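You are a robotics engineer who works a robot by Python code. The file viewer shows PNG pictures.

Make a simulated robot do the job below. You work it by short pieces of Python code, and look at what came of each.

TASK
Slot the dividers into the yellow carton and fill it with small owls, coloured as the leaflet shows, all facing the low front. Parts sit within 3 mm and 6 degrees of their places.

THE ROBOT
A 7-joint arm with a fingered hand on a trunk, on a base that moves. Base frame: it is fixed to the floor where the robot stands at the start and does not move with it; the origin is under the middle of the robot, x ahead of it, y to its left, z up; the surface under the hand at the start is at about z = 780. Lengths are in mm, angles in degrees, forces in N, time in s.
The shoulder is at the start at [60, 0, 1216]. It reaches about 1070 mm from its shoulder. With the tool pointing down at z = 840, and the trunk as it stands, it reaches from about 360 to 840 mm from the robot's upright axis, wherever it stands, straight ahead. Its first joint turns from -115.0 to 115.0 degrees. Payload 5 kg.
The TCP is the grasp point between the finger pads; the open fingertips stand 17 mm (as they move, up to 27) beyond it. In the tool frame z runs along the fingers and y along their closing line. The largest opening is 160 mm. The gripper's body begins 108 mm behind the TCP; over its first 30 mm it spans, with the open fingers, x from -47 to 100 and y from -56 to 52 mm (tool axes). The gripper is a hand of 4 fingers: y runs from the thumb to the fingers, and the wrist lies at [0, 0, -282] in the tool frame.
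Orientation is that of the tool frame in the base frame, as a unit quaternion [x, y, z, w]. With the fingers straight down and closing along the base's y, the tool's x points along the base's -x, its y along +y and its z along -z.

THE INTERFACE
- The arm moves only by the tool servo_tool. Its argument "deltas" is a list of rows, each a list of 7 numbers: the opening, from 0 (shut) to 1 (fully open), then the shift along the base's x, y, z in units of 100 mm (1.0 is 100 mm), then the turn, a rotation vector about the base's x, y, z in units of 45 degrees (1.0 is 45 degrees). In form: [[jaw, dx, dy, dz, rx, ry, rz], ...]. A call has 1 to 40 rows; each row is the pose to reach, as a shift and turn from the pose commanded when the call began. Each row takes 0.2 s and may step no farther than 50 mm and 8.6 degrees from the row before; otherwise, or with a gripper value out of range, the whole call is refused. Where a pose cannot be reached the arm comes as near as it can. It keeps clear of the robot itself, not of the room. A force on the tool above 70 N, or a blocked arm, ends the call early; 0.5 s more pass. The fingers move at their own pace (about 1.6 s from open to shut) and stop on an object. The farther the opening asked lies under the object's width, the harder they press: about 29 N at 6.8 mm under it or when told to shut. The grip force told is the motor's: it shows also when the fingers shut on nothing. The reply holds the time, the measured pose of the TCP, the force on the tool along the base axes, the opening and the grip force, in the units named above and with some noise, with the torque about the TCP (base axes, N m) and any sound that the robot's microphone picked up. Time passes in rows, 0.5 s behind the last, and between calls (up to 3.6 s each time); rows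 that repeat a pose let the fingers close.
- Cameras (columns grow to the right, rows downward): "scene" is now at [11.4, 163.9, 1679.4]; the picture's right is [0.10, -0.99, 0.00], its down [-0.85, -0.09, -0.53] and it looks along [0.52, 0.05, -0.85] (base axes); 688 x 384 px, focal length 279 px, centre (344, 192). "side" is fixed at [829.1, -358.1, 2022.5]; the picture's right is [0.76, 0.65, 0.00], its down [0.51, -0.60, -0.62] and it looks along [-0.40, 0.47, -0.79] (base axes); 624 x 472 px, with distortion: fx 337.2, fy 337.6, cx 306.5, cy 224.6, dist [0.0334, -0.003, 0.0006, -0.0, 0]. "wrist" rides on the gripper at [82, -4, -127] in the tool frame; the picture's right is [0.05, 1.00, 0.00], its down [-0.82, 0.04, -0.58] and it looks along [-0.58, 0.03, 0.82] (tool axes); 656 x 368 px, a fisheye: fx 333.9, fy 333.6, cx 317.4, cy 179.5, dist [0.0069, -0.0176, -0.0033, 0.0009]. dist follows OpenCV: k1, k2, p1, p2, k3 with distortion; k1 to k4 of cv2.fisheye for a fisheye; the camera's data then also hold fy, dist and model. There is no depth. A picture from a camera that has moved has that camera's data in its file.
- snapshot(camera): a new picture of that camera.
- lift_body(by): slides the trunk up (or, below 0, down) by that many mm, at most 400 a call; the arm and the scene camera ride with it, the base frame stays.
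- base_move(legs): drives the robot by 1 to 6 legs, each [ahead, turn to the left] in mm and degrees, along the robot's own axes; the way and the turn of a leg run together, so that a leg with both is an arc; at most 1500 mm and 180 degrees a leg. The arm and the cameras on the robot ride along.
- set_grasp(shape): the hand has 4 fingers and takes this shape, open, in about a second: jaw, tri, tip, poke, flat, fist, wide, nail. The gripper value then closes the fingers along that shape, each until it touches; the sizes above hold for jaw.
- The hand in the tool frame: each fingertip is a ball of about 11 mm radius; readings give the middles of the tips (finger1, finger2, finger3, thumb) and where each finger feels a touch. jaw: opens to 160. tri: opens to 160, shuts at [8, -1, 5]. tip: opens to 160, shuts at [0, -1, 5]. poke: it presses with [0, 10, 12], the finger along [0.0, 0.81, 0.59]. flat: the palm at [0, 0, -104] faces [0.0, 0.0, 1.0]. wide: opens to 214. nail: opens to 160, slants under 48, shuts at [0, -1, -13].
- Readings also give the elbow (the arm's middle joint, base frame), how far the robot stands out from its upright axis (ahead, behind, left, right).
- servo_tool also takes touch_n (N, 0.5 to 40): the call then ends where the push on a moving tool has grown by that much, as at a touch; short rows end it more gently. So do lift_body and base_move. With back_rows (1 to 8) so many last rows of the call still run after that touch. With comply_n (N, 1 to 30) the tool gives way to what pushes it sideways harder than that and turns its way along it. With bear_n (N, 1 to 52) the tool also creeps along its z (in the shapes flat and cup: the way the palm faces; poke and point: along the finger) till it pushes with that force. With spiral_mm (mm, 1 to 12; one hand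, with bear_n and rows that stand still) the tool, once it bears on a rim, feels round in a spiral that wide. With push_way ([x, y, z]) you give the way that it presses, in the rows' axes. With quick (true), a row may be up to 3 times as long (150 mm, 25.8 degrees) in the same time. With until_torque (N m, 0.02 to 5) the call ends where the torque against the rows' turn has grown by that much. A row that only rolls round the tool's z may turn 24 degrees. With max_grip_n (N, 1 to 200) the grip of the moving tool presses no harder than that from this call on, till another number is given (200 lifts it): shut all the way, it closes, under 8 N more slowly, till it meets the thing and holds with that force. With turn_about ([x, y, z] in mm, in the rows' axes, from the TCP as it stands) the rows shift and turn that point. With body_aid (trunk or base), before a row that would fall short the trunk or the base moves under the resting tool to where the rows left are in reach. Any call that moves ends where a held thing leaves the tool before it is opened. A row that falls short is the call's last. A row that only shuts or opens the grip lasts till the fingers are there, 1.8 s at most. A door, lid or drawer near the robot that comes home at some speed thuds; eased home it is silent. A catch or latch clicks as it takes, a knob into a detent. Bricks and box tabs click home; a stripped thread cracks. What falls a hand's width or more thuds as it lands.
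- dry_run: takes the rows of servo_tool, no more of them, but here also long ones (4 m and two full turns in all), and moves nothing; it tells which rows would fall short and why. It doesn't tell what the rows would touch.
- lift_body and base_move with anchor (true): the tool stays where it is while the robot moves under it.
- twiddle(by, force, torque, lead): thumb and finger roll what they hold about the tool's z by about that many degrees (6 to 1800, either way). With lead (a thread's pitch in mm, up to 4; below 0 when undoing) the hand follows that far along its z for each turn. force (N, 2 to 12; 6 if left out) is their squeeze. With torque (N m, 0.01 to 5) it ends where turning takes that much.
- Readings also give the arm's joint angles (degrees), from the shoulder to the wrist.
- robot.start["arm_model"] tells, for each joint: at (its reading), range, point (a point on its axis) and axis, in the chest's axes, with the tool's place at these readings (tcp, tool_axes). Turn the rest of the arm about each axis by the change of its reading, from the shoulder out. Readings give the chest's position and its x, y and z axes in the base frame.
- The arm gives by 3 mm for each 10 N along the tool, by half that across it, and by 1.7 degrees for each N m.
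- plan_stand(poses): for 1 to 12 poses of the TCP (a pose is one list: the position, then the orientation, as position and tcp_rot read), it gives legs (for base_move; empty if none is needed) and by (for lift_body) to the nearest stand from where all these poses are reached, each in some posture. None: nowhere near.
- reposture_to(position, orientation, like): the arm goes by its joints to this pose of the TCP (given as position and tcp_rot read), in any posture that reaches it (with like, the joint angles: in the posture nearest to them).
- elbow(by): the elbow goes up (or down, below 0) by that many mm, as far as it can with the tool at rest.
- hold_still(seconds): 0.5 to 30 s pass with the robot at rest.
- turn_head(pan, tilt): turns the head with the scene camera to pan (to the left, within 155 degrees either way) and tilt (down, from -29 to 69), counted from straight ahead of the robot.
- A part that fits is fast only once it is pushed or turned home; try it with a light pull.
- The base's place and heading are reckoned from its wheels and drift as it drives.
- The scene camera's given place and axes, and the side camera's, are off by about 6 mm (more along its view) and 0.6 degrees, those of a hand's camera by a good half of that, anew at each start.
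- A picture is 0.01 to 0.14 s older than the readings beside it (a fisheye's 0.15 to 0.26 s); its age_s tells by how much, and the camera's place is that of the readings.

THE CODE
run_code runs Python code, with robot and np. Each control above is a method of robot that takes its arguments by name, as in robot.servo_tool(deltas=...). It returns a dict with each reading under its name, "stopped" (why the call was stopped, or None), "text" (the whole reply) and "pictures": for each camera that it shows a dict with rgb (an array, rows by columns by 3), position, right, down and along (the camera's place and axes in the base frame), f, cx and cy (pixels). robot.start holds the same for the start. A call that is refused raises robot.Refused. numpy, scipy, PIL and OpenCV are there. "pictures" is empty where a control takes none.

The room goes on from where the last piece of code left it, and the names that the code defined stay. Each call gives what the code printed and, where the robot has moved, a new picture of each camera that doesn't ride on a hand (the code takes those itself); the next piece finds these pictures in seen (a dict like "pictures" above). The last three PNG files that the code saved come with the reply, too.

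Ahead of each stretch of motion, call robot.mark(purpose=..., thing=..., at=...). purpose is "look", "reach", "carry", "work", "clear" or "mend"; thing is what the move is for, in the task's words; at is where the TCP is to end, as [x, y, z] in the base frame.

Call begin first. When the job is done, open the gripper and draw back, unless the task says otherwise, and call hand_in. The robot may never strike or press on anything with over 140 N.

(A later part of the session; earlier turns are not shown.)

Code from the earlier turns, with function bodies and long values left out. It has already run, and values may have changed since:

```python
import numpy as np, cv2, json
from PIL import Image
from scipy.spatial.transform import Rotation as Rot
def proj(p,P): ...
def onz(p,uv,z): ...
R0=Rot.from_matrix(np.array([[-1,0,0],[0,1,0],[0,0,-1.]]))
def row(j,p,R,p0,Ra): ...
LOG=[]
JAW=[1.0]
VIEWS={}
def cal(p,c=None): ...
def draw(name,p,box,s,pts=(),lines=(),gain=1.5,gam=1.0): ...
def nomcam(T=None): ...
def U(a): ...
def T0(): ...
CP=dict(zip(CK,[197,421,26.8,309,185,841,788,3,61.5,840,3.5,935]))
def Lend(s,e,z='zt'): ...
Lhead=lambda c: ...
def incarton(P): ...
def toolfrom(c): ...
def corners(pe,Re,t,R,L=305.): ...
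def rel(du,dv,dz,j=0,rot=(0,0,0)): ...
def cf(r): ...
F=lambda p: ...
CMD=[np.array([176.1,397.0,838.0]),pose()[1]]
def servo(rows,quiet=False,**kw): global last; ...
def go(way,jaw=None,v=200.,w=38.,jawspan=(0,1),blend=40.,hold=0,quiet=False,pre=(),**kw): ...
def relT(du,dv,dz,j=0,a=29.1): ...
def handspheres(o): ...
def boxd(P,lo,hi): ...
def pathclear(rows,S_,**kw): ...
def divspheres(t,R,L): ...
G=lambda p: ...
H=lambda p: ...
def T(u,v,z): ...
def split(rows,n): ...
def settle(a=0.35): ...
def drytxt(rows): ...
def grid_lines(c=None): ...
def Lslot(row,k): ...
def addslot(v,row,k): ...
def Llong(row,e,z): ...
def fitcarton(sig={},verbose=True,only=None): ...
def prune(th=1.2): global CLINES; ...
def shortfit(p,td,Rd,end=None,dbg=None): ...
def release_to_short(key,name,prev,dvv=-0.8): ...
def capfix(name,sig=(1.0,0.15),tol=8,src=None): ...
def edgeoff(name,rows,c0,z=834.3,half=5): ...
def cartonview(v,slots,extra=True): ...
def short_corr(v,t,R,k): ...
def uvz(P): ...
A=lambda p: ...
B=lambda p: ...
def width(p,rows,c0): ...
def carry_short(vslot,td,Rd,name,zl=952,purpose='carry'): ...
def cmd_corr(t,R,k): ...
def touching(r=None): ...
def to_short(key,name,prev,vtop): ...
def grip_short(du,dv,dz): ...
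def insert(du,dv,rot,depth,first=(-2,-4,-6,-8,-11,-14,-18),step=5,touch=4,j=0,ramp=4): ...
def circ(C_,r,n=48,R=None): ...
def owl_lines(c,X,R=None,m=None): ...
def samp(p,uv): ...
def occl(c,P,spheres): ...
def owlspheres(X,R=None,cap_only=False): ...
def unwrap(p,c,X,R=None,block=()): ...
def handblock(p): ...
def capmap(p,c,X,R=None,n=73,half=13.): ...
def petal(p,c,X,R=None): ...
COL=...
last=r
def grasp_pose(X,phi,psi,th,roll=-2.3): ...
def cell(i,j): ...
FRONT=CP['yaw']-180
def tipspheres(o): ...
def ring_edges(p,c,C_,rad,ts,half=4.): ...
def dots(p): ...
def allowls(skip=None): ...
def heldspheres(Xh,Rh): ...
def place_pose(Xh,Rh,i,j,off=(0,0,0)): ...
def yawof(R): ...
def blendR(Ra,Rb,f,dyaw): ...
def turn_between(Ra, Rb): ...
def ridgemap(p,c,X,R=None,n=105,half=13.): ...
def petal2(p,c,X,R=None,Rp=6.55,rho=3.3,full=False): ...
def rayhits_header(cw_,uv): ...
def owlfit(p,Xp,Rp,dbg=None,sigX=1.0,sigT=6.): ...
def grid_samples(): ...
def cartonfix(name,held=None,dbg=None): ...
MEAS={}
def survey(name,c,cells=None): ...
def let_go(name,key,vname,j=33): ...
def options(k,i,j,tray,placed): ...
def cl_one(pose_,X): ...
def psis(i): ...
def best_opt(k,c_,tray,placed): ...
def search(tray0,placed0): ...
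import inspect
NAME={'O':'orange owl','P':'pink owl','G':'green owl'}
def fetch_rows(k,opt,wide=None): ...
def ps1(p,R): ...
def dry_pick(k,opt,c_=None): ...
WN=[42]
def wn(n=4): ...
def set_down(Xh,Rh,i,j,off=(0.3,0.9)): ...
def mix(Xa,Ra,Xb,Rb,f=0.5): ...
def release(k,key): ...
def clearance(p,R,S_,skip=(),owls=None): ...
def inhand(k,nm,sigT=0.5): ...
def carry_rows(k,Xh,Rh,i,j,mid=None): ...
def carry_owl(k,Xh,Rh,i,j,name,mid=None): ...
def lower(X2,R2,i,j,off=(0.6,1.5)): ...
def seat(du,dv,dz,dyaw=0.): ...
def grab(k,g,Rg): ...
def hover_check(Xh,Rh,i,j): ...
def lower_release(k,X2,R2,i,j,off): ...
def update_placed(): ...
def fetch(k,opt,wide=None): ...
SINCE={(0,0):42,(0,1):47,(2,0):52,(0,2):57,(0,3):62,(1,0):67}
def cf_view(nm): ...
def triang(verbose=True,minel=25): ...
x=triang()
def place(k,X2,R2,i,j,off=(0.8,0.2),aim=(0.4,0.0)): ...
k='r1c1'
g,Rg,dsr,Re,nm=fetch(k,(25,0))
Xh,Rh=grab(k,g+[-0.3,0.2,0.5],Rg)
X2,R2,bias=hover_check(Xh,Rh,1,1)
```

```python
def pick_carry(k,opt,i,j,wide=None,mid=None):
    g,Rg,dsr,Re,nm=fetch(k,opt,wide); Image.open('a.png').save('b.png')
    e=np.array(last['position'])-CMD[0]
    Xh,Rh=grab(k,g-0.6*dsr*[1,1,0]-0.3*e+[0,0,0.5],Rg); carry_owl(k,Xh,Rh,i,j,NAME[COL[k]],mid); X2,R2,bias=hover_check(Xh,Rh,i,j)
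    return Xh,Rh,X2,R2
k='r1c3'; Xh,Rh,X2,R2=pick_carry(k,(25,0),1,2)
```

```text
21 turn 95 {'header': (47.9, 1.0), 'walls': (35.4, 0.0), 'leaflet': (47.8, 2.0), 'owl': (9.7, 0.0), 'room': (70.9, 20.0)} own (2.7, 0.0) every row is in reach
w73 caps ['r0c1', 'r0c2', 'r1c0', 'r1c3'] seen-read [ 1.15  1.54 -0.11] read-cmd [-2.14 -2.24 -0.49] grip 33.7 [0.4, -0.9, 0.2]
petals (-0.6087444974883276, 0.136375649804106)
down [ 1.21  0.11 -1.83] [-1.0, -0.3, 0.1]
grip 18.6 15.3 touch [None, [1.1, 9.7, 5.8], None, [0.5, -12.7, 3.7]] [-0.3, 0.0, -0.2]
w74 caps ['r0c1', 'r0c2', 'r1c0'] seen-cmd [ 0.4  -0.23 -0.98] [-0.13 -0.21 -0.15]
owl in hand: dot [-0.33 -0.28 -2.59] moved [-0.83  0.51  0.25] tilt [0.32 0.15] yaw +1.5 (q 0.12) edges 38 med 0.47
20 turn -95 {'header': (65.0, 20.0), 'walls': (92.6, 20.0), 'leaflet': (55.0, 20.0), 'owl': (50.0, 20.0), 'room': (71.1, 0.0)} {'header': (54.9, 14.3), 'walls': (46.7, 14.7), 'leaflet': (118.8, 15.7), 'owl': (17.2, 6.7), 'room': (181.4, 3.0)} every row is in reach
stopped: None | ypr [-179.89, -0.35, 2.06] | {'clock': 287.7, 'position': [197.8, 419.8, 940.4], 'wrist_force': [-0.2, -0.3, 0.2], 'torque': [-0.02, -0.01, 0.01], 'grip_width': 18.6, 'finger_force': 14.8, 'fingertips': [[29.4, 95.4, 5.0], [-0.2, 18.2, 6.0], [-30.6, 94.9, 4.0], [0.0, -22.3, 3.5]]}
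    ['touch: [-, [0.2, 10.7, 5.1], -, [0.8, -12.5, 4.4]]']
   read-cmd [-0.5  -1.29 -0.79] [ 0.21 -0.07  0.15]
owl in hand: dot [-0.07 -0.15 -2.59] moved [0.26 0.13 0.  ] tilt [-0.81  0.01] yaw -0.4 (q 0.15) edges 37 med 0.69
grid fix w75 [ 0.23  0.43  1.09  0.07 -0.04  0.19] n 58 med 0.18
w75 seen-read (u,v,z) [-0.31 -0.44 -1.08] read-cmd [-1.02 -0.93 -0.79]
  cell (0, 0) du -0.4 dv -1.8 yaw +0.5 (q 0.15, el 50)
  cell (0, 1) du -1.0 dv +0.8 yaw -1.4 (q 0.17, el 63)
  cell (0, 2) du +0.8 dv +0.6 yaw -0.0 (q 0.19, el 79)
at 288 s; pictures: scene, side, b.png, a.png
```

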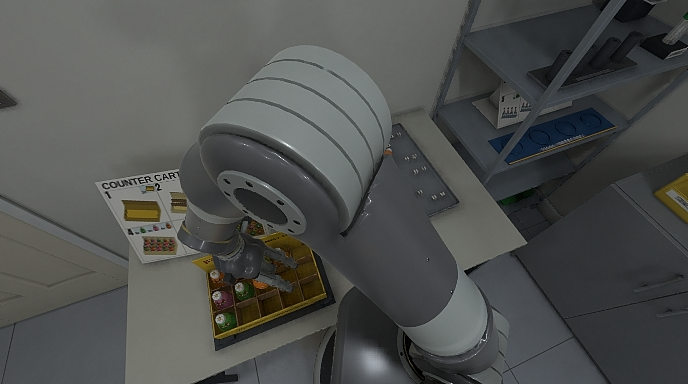

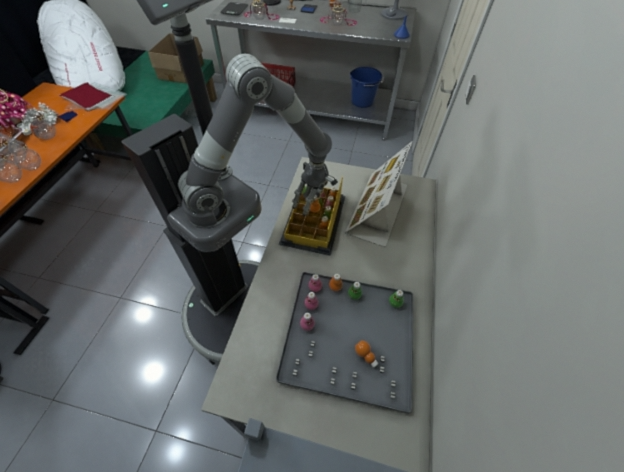

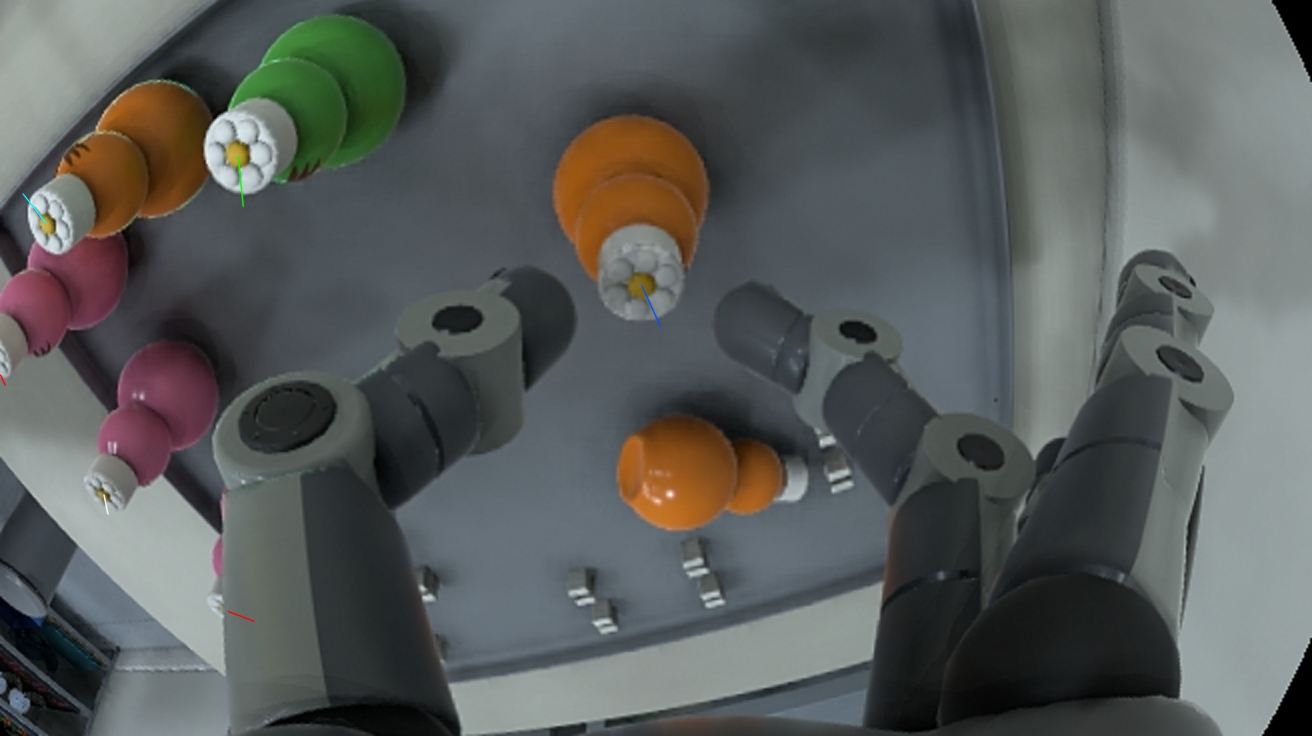

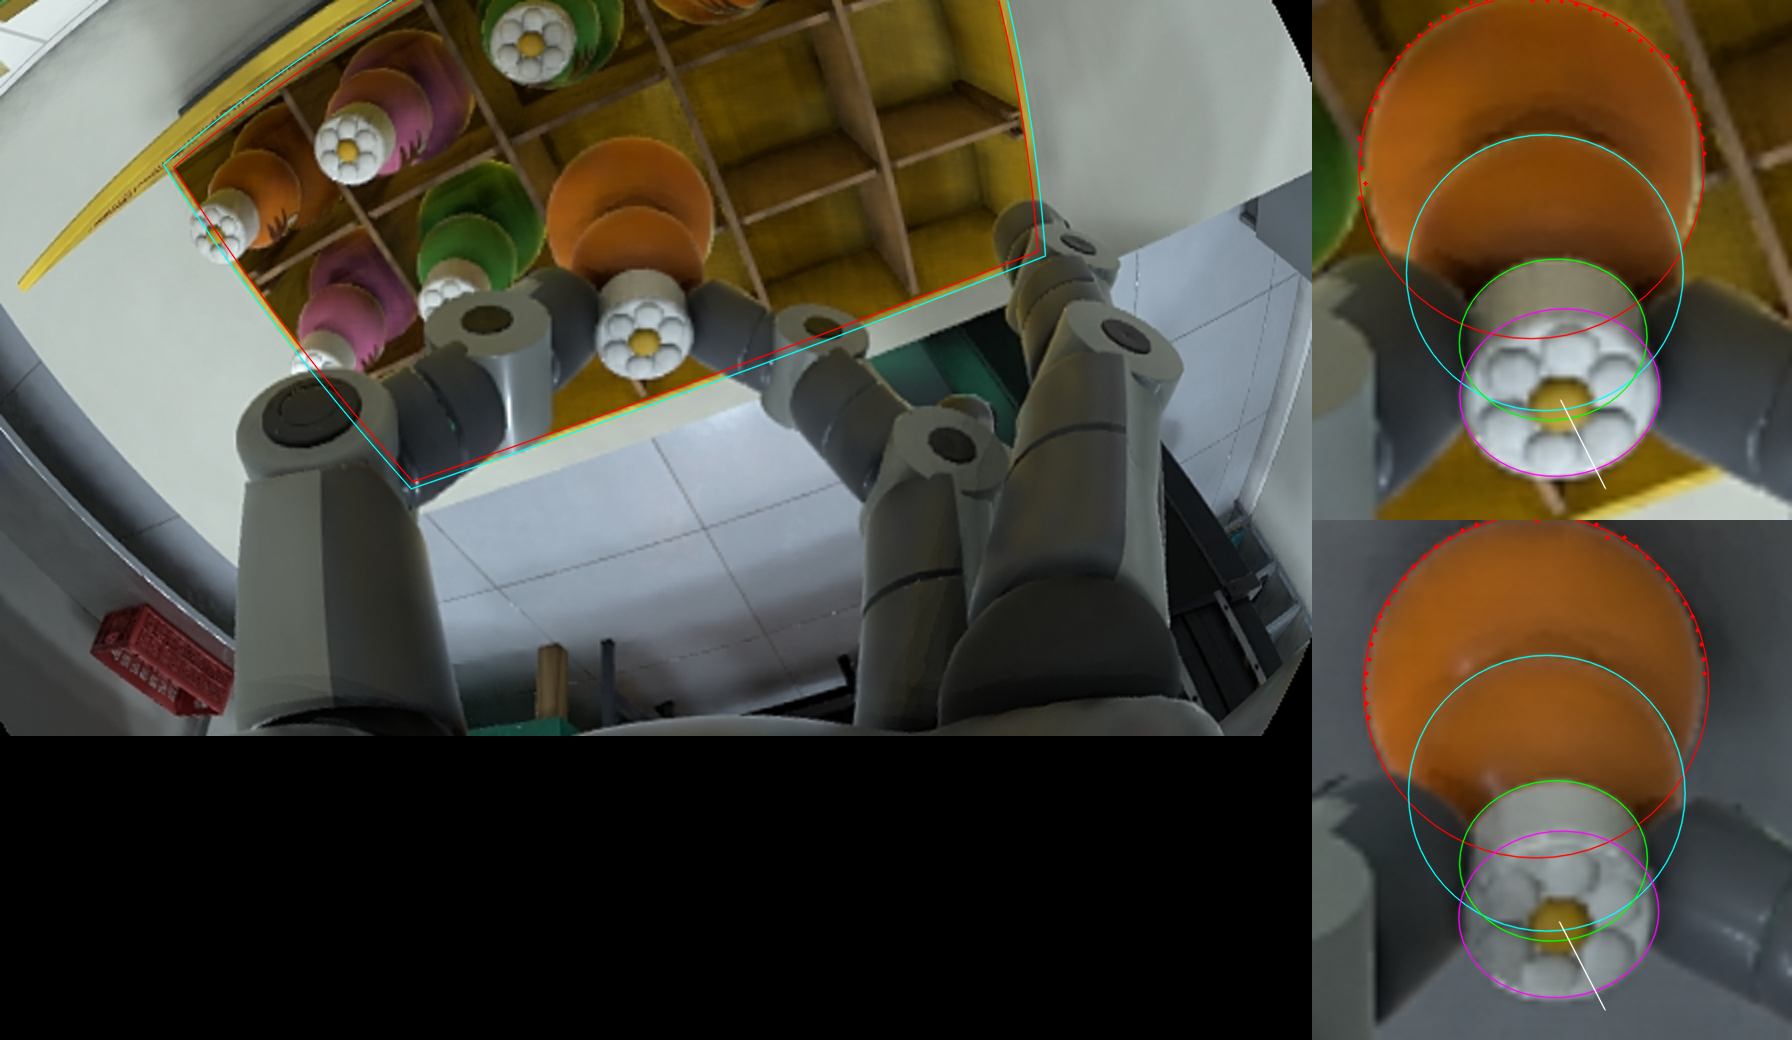

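```python
place(k,X2,R2,1,2)
```

```text
correction [  0.63   0.4  -60.  ] [-0.73 -0.36  0.42]
{'header': (50.0, 10.7), 'walls': (39.1, 14.0), 'leaflet': (49.0, 14.0), 'owl': (15.6, 13.0), 'room': (422.3, 14.0)}
grid fix w76 [ 0.12  1.47  0.05  0.15 -0.09  0.11] n 61 med 0.18
before seating: off [0.04 0.33 4.19] yaw -0.1 pred yaw +0.1 force [0.3, 0.0, -0.5]
seated: force [0.8, 0.6, 0.2] None grip 18.6
opened 33.4 [[30.1, 121.1, -13.2], [-0.1, 26.8, 5.8], [-30.1, 121.4, -13.0], [0.5, -28.8, 4.0]] touch None [-0.9, 0.3, -0.5]
grid fix w77 [ 0.04  1.38 -0.5   0.14 -0.1   0.08] n 55 med 0.24
  cell (0, 1) du -1.0 dv +0.6 yaw -1.0 (q 0.19, el 54)
  cell (0, 2) du +0.8 dv +0.5 yaw -0.1 (q 0.21, el 75)
  cell (1, 2) du +2.0 dv -1.1 yaw +0.7 (q 0.17, el 55)
at 293 s; pictures: scene, side, a.png
```

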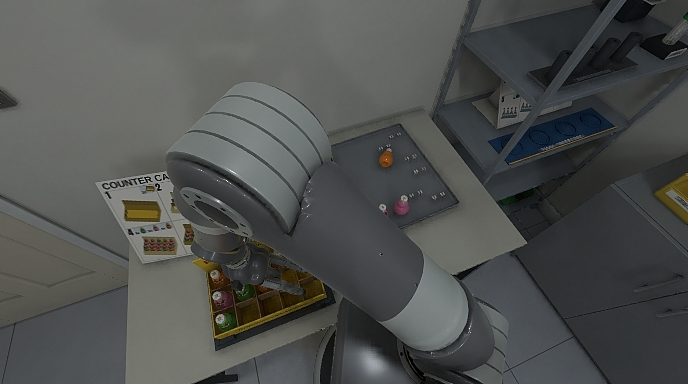

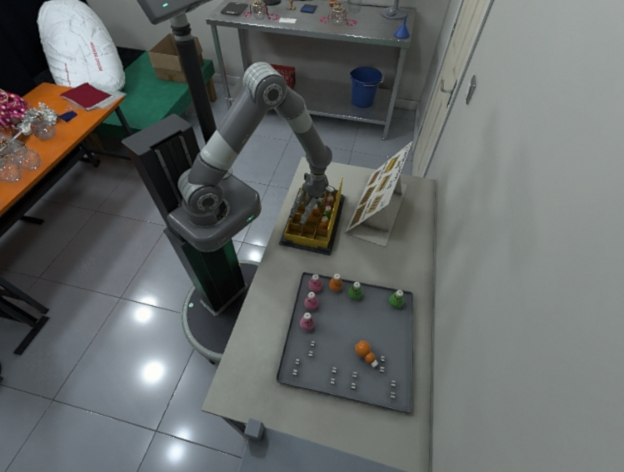

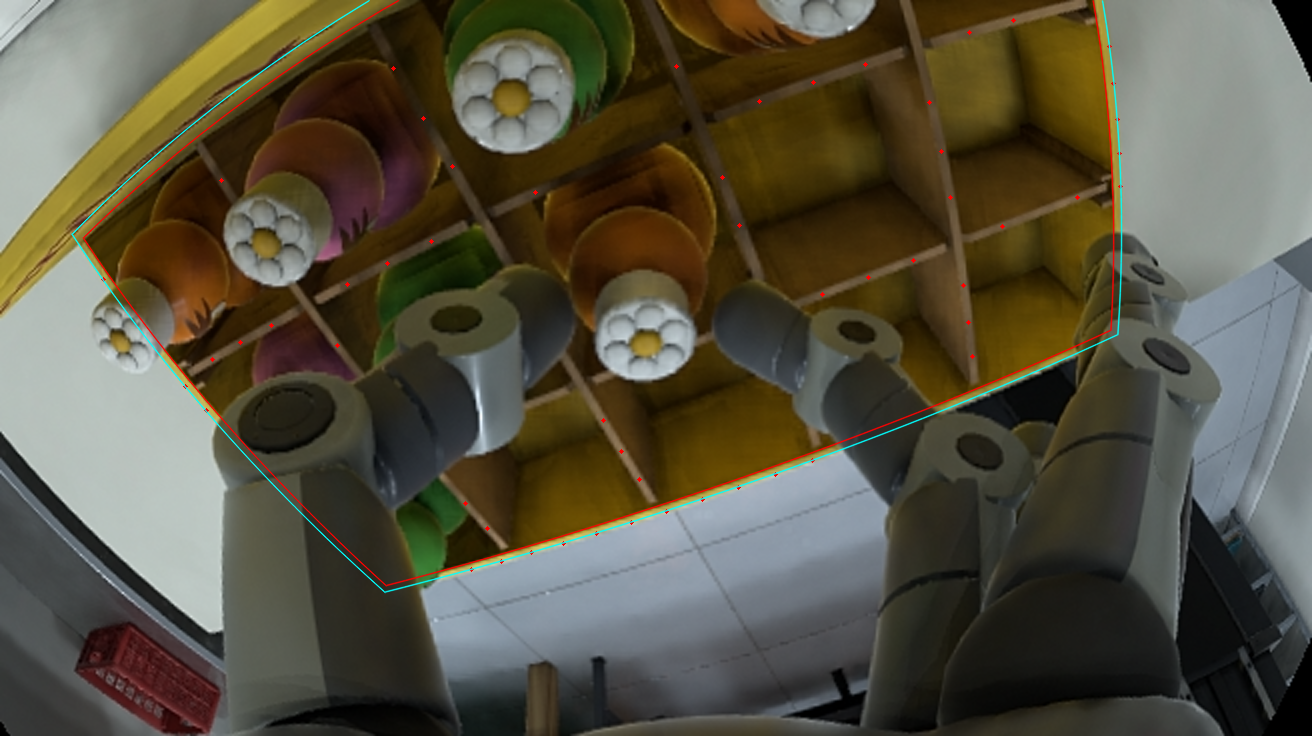

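```python
for nm in ['w71','w72','w76','w77']:
    c,n,d=cf_view(nm); pe,Re=toolfrom(c); print(nm,'read',incarton(VIEWS[nm]['tcp'])[0],'seen',incarton(pe)[0],(VIEWS[nm]['R']).as_euler('ZYX',degrees=True),d[np.linalg.norm(d[:,:2]-[323,171],axis=1).argmin(),:2])
print('cmd',incarton(CMD[0])[0])
for t in LOG[-3:]: print([l for l in t.split('\n') if l.startswith(('clock','position','chest pos','robot x'))])
x=triang(False)
```

```text
w71 read [  2.7   61.48 884.6 ] seen [  1.72  61.12 883.61] [  0.09   0.8  176.91] [323.82 171.83]
w72 read [  1.32  63.86 880.1 ] seen [  0.04  63.14 880.25] [  0.09   0.8  176.91] [323.66 170.94]
w76 read [  0.47  -0.05 884.8 ] seen [ -0.     0.22 885.39] [  0.57   0.24 176.91] [321.89 170.62]
w77 read [  0.92  -0.95 877.3 ] seen [  0.83  -0.6  878.92] [  0.57   0.24 176.91] [322.55 171.23]
cmd [  1.1   -0.27 879.  ]
['clock: 290.7', 'position: [198.5, 421.5, 884.8]', 'robot x, y, heading: [-2.2, 1.5, 0.1]', 'chest position: [-0.7, -0.0, 1217.7]']
['clock: 291.8', 'position: [199.3, 421.2, 877.5]', 'robot x, y, heading: [-2.2, 1.5, 0.1]', 'chest position: [-0.7, -0.0, 1217.7]']
['clock: 293.2', 'position: [199.3, 420.9, 877.3]', 'robot x, y, heading: [-2.2, 1.5, 0.1]', 'chest position: [-0.7, -0.1, 1217.7]']
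dot height rel. ZC 0.03 (ZOFF 0.20)
(0, 0) du -0.3 dv -1.5 
(0, 1) du -0.9 dv +1.1 
(2, 0) du -1.7 dv -0.5 
(0, 2) du +0.8 dv +0.6 
(0, 3) du -0.1 dv +1.0 
(1, 0) du -2.0 dv -0.0 
(1, 1) du +0.2 dv +0.4 
(1, 2) du +1.9 dv -1.1
at 293 s; pictures: none, as the robot has not moved
```

```python
ZOFF=0.1
exec(inspect.getsource(place).replace('aim=(0.4,0.0)','aim=(0.1,0.0)').replace('-(o[2]+1.0)','-(o[2]+0.5)'))
k='r2c0'; Xh,Rh,X2,R2=pick_carry(k,(25,0),1,3)
```

```text
24 turn 137 {'header': (48.3, 1.0), 'walls': (34.5, 0.0), 'leaflet': (48.6, 0.0), 'owl': (10.8, 0.0), 'room': (307.0, 24.0)} own (4.1, 1.0) every row is in reach
w78 caps ['r0c2', 'r2c0'] seen-read [-0.4 -0.1 -1.5] read-cmd [1.12 0.21 1.93] grip 33.4 [-0.4, 0.6, 0.5]
petals (0.7037419494125814, 0.13934030263867342)
down [ 0.61 -0.29 -0.69] [-0.5, 0.1, 0.7]
grip 19.2 15.9 touch [None, [0.9, 9.9, 4.4], None, [1.1, -12.1, 4.1]] [0.4, 0.2, 0.3]
w79 caps [] seen-cmd [ 0.47 -0.34 -0.92] [ 0.25 -0.    0.01]
owl in hand: dot [ 0.64 -0.9  -3.12] moved [ 0.12 -0.43  0.38] tilt [0.51 0.03] yaw +0.3 (q 0.20) edges 39 med 0.28
24 turn -136 {'header': (66.9, 24.0), 'walls': (90.4, 24.0), 'leaflet': (56.3, 24.0), 'owl': (48.6, 24.0), 'room': (307.1, 3.0)} {'header': (56.7, 18.7), 'walls': (44.9, 19.3), 'leaflet': (123.1, 21.7), 'owl': (17.9, 7.3), 'room': (419.7, 3.0)} every row is in reach
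stopped: None | ypr [-178.51, -0.25, 1.94] | {'clock': 307.2, 'position': [224.3, 363.5, 939.6], 'wrist_force': [0.1, 0.3, 0.7], 'torque': [0.0, 0.0, -0.01], 'grip_width': 19.1, 'finger_force': 15.0, 'fingertips': [[29.9, 95.4, 4.2], [-0.4, 17.1, 5.9], [-29.6, 96.2, 4.3], [0.2, -21.8, 2.5]]}
    ['touch: [-, [1.9, 10.1, 4.9], -, [0.8, -12.0, 4.0]]']
   read-cmd [-0.87 -1.54 -1.09] [0.09 0.19 0.1 ]
owl in hand: dot [ 0.52 -0.6  -2.68] moved [-0.12  0.3   0.43] tilt [-0.31  0.54] yaw +0.9 (q 0.14) edges 38 med 0.27
grid fix w80 [0.48 0.37 0.43 0.06 0.02 0.12] n 51 med 0.11
w80 seen-read (u,v,z) [ 0.16 -0.76 -0.21] read-cmd [-1.46 -0.98 -1.09]
  cell (0, 1) du -1.1 dv +0.6 yaw -1.2 (q 0.14, el 50)
  cell (0, 2) du +0.6 dv +0.4 yaw -0.1 (q 0.17, el 63)
  cell (1, 1) du -0.1 dv +0.2 yaw +0.3 (q 0.12, el 47)
  cell (1, 2) du +2.6 dv -1.3 yaw +1.6 (q 0.14, el 57)
at 307 s; pictures: scene, side, b.png, a.png
```

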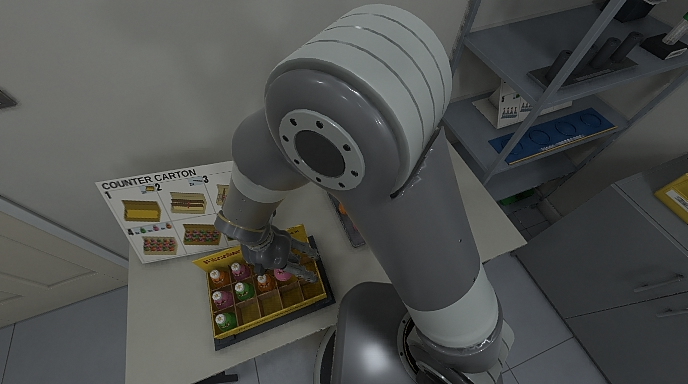

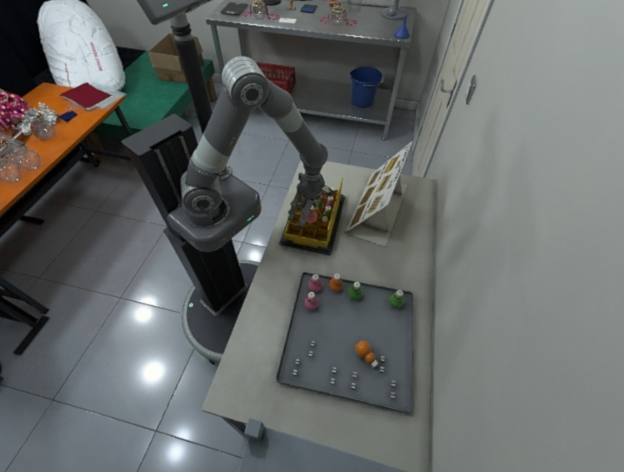

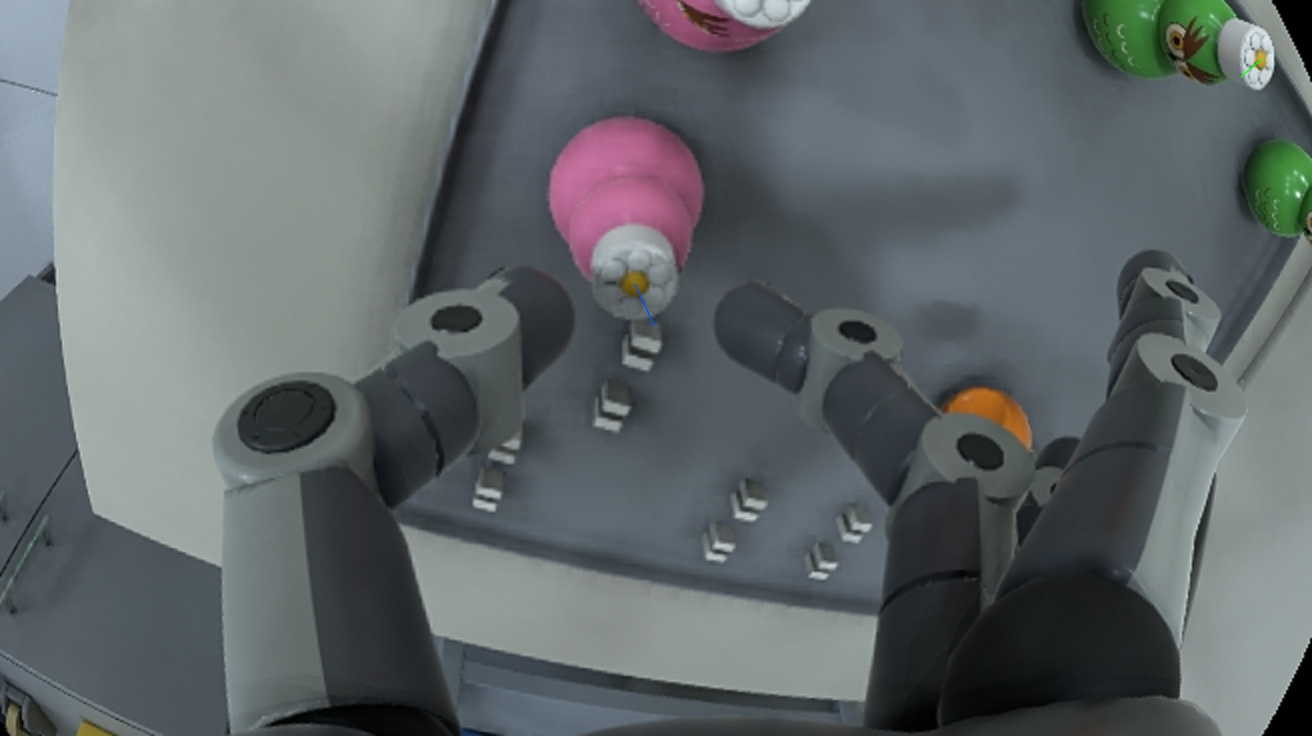

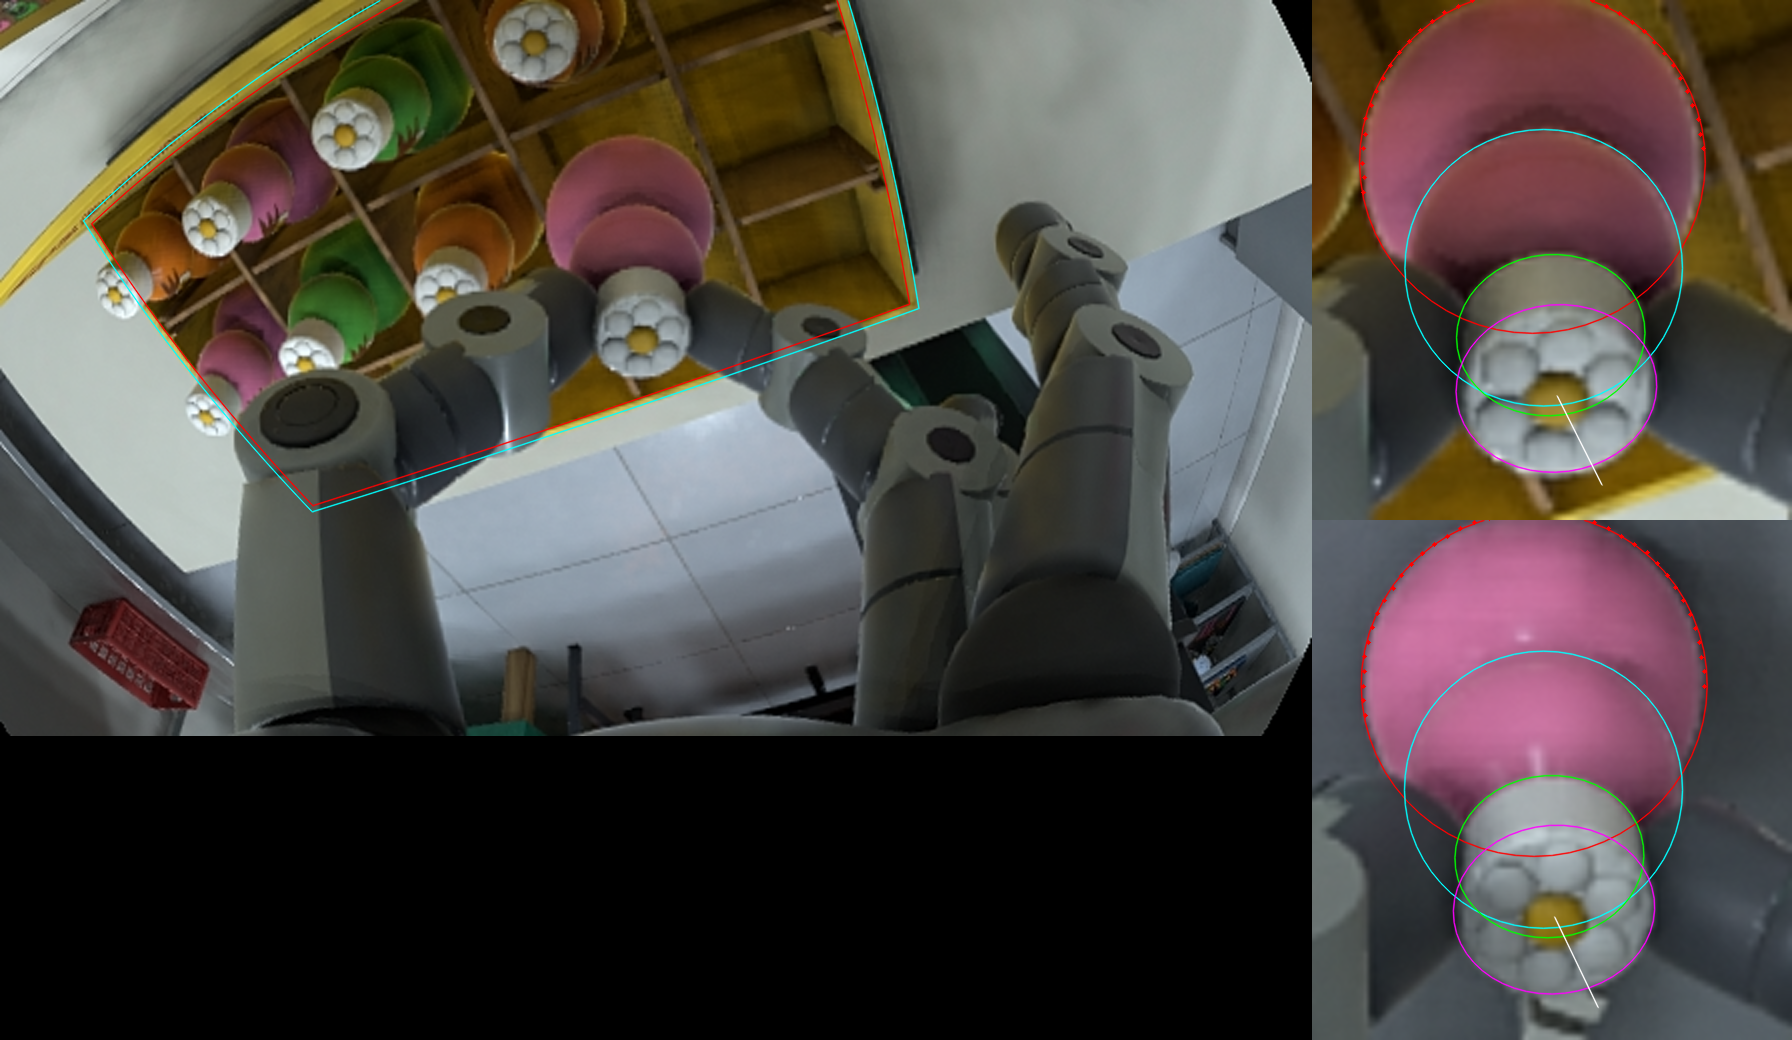

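```python
MEAS[(1,2)].pop(); place(k,X2,R2,1,3)
```

```text
correction [  1.01   0.43 -59.57] [-0.52  0.35 -0.88]
{'header': (50.8, 14.0), 'walls': (35.2, 13.0), 'leaflet': (49.4, 14.0), 'owl': (13.8, 13.0), 'room': (425.4, 14.0)}
grid fix w81 [ 0.12  1.82  0.57  0.16 -0.02  0.08] n 54 med 0.18
before seating: off [ 0.2  -0.45  3.  ] yaw -0.1 pred yaw -0.1 force [-0.4, 0.4, -0.5]
seated: force [0.8, 0.6, 0.3] None grip 17.7
opened 34.0 [[30.3, 123.9, -14.4], [-0.6, 26.3, 7.3], [-29.4, 121.2, -10.7], [-0.1, -29.6, 4.2]] touch None [0.5, -0.2, 0.6]
grid fix w82 [ 0.    1.85  0.67  0.19 -0.07  0.07] n 54 med 0.24
  cell (0, 2) du +0.8 dv +0.3 yaw +0.0 (q 0.20, el 54)
  cell (0, 3) du -0.2 dv +0.8 yaw +0.5 (q 0.17, el 76)
  cell (1, 3) du +2.6 dv +2.2 yaw -1.5 (q 0.16, el 55)
at 313 s; pictures: scene, side, a.png
```

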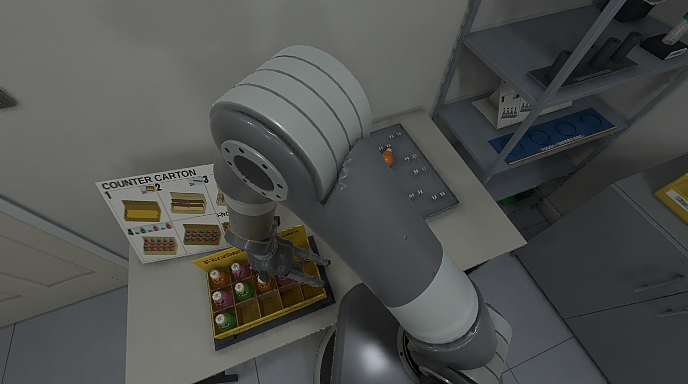

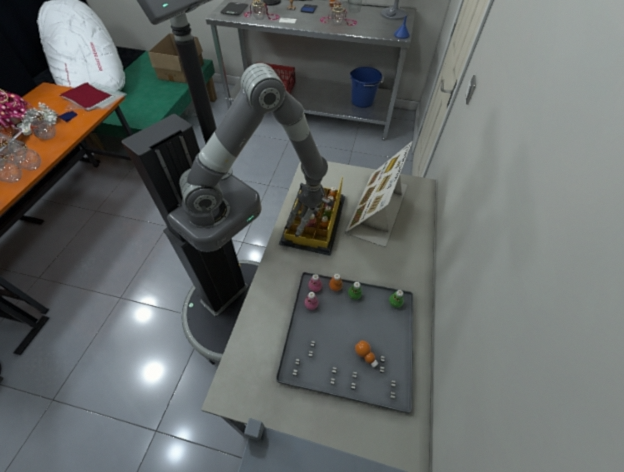

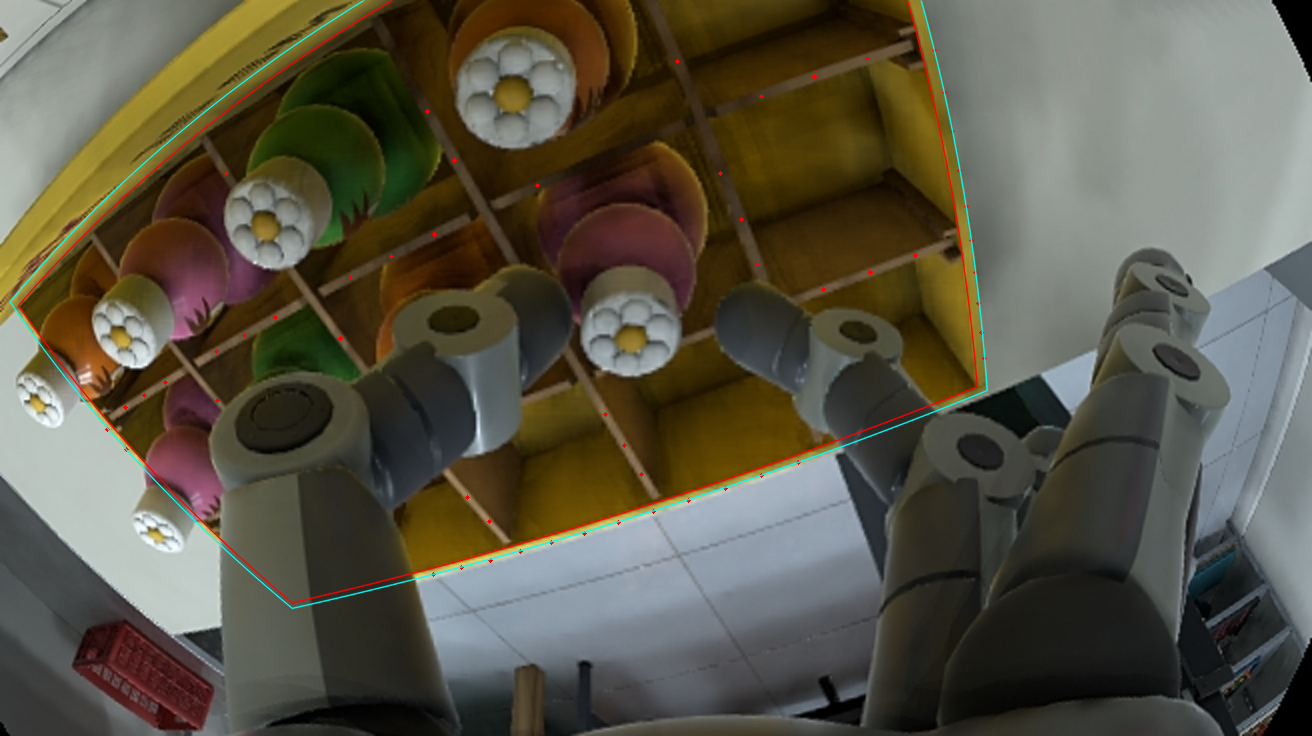

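```python
nm=wn(6); c,n=cartonfix(nm); survey(nm,c)
hc=cal(nomcam()); ims=[]
for v in ['w80','w81','w82',nm]:
    ims.append(draw(None,VIEWS[v],(260,60,380,200),4,lines=owl_lines(hc,X2,R2),gain=2.0))
Image.fromarray(np.hstack(ims)).save('a.png')
for t in LOG[-3:]: print([l for l in t.split('\n') if l.startswith(('clock','position','fingertips','touch','wrist_f','mean'))])
```

```text
grid fix w83 [ 0.05  1.86  0.69  0.19 -0.08  0.06] n 54 med 0.23
  cell (0, 2) du +0.8 dv +0.3 yaw -0.0 (q 0.20, el 54)
  cell (0, 3) du -0.2 dv +0.8 yaw +0.5 (q 0.17, el 76)
  cell (1, 3) du +2.6 dv +2.2 yaw -1.5 (q 0.16, el 55)
['clock: 310.5', 'position: [227.3, 365.6, 883.7]', 'wrist_force: [-0.4, 0.4, -0.5]', 'fingertips: [[29.9, 95.4, 4.2], [-0.4, 17.1, 5.9], [-29.6, 96.2, 4.3], [0.2, -21.8, 2.5]]', 'touch: [-, [1.2, 10.4, 5.0], -, [0.4, -11.7, 3.6]]']
['clock: 311.5', 'position: [226.9, 366.3, 879.6]', 'wrist_force: [0.8, 0.6, 0.3]', 'fingertips: [[29.9, 95.4, 4.2], [0.3, 18.4, 6.2], [-29.5, 95.0, 4.0], [-0.8, -21.3, 3.2]]', 'touch: [-, [1.0, 10.0, 5.5], -, [0.6, -11.4, 3.6]]']
['clock: 313.2', 'position: [226.8, 366.3, 879.7]', 'wrist_force: [0.5, -0.2, 0.6]', 'mean force: [0.06, -0.07, -0.07]', 'fingertips: [[30.3, 123.9, -14.4], [-0.6, 26.3, 7.3], [-29.4, 121.2, -10.7], [-0.1, -29.6, 4.2]]']
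at 313 s; pictures: a.png
```

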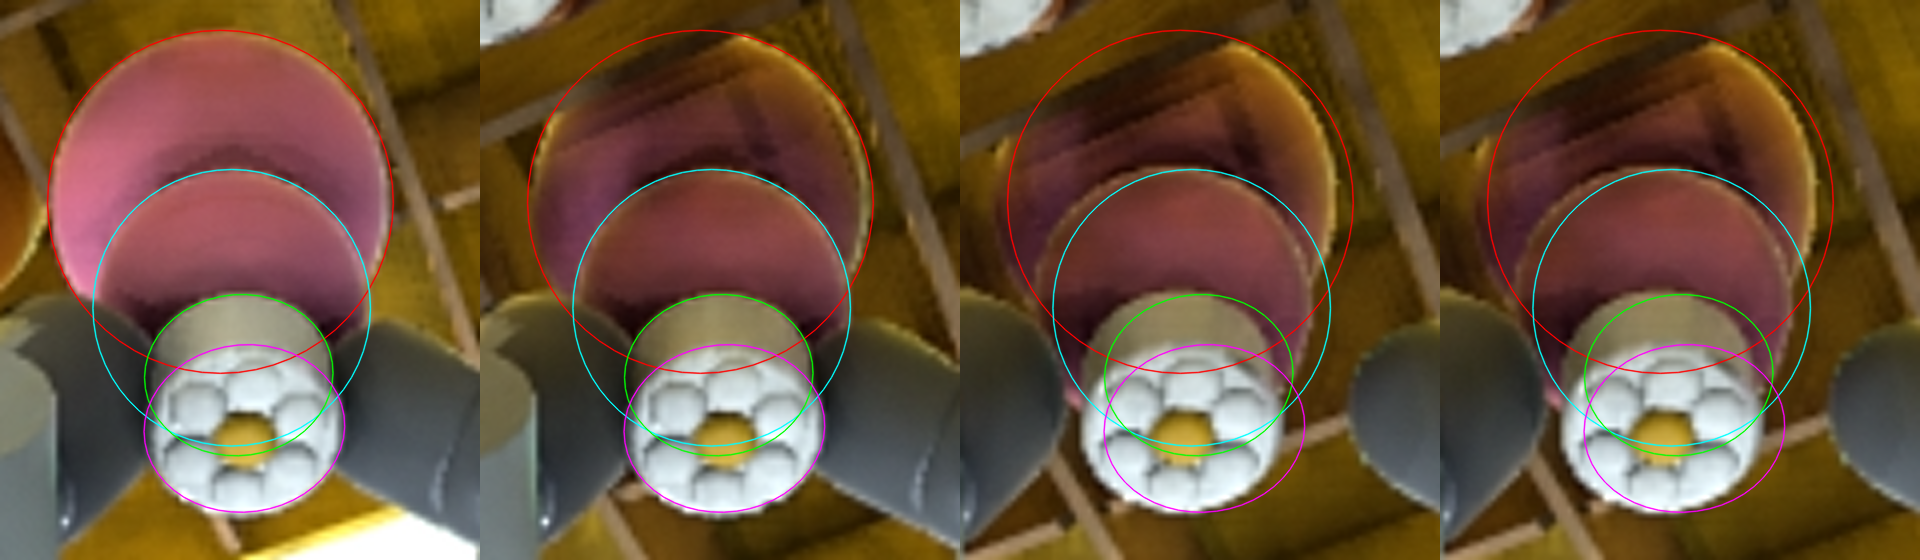

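```python
def capoff(nm,key,zdot):
    p=VIEWS[nm]; c,n=cartonfix(nm,held=cell(*key)); d=dots(p); X=cell(*key)+[0,0,zdot]; e=np.linalg.norm(d[:,:2]-proj(c,X)[0],axis=1)
    Xv=onz(c,d[e.argmin(),:2],X[2])[0]; a_,q=petal2(p,c,Xv,Rot.from_euler('z',FRONT,degrees=True),6.3,3.2); pe,Re=toolfrom(c)
    o=incarton(Xv)[0]-incarton(cell(*key))[0]; print(nm,'cap off',o,'yaw %+.1f'%a_,'hand',incarton(pe)[0]-incarton(cell(*key))[0]); return o,a_
robot.mark(purpose='mend',thing='pink owl',at=list(CMD[0]))
d=2.3*U(CP['yaw'])+1.9*U(CP['yaw']+90); j0=JAW[0]
r=servo([[j0,d[0]/200,d[1]/200,0.003,0,0,0],[j0,d[0]/100,d[1]/100,0.005,0,0,0]]+[[0,d[0]/100,d[1]/100,0.005,0,0,0]]*2,max_grip_n=5,quiet=True)
print(r['stopped'],r['grip_width'],r['finger_force'],r.get('touch'),r['wrist_force'])
nm=wn(6); o,a_=capoff(nm,(1,3),ZOFF)
Image.fromarray(draw(None,VIEWS[nm],(260,60,380,200),4,lines=owl_lines(hc,X2,R2),gain=2.0)).save('a.png')
```

```text
None 16.4 4.9 [None, [0.2, 10.9, 6.1], None, [-0.4, -11.8, 5.0]] [-0.8, -0.4, -0.4]
grid fix w84 [ 0.35  1.62  0.78  0.2  -0.04  0.09] n 57 med 0.24
w84 cap off [1.87 1.27 0.1 ] yaw -0.9 hand [ 1.8   1.06 -2.36]
at 315 s; pictures: scene, side, a.png
```

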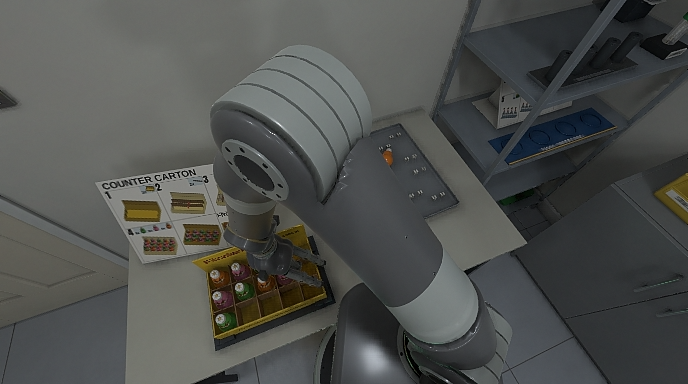

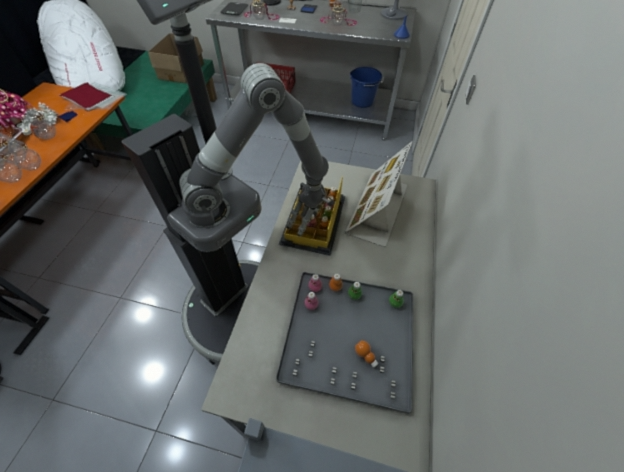

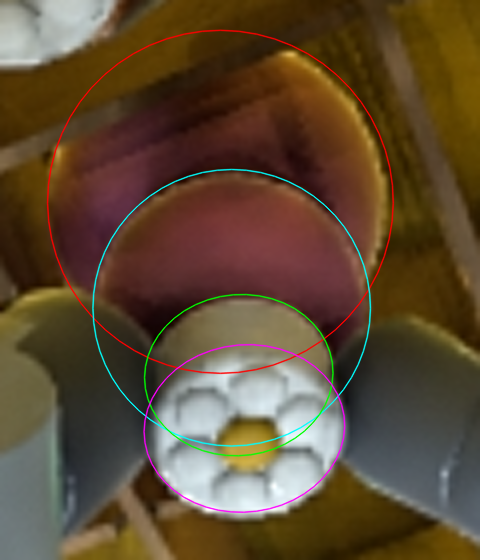

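```python
def shift_owl(du,dv,lift=3.0,dyaw=0.):
    d=(du*U(CP['yaw'])+dv*U(CP['yaw']+90))/100; L=lift/100
    rows=[[0,0,0,L*0.6,0,0,0],[0,d[0]*.3,d[1]*.3,L,0,0,.3*dyaw/45],[0,d[0]*.8,d[1]*.8,L,0,0,.8*dyaw/45],[0,d[0],d[1],L*0.6,0,0,dyaw/45],[0,d[0],d[1],L*0.2,0,0,dyaw/45],[0,d[0],d[1],-0.002,0,0,dyaw/45]]
    r=servo(rows,quiet=True); print(r['stopped'],r['wrist_force'],r['grip_width'],r.get('touch'))
shift_owl(-2.1,-1.6,dyaw=0.8); nm=wn(6); o,a_=capoff(nm,(1,3),ZOFF)
if np.hypot(o[0],o[1])<1.5: release('r2c0',(1,3)); SINCE[(1,3)]=WN[0]
```

```text
None [0.6, -0.2, 0.5] 16.4 [None, [-0.6, 11.3, 5.8], None, [-1.2, -12.0, 4.9]]
grid fix w85 [ 0.09  1.21  0.42  0.18 -0.    0.03] n 56 med 0.24
w85 cap off [-0.72  0.46  0.1 ] yaw +0.0 hand [-0.76  0.47 -2.36]
opened 30.5 [[29.8, 124.5, -13.9], [0.0, 27.3, 6.6], [-31.0, 124.0, -15.3], [-0.3, -29.0, 5.0]] touch None [0.6, -0.5, -0.1]
grid fix w86 [-0.15  1.13  0.6   0.17 -0.04  0.06] n 54 med 0.23
  cell (0, 2) du +0.7 dv +0.3 yaw +0.1 (q 0.17, el 55)
  cell (0, 3) du -0.3 dv +0.8 yaw +0.5 (q 0.20, el 76)
  cell (1, 3) du -0.1 dv +1.9 yaw +0.6 (q 0.16, el 56)
at 318 s; pictures: scene, side, a.png
```

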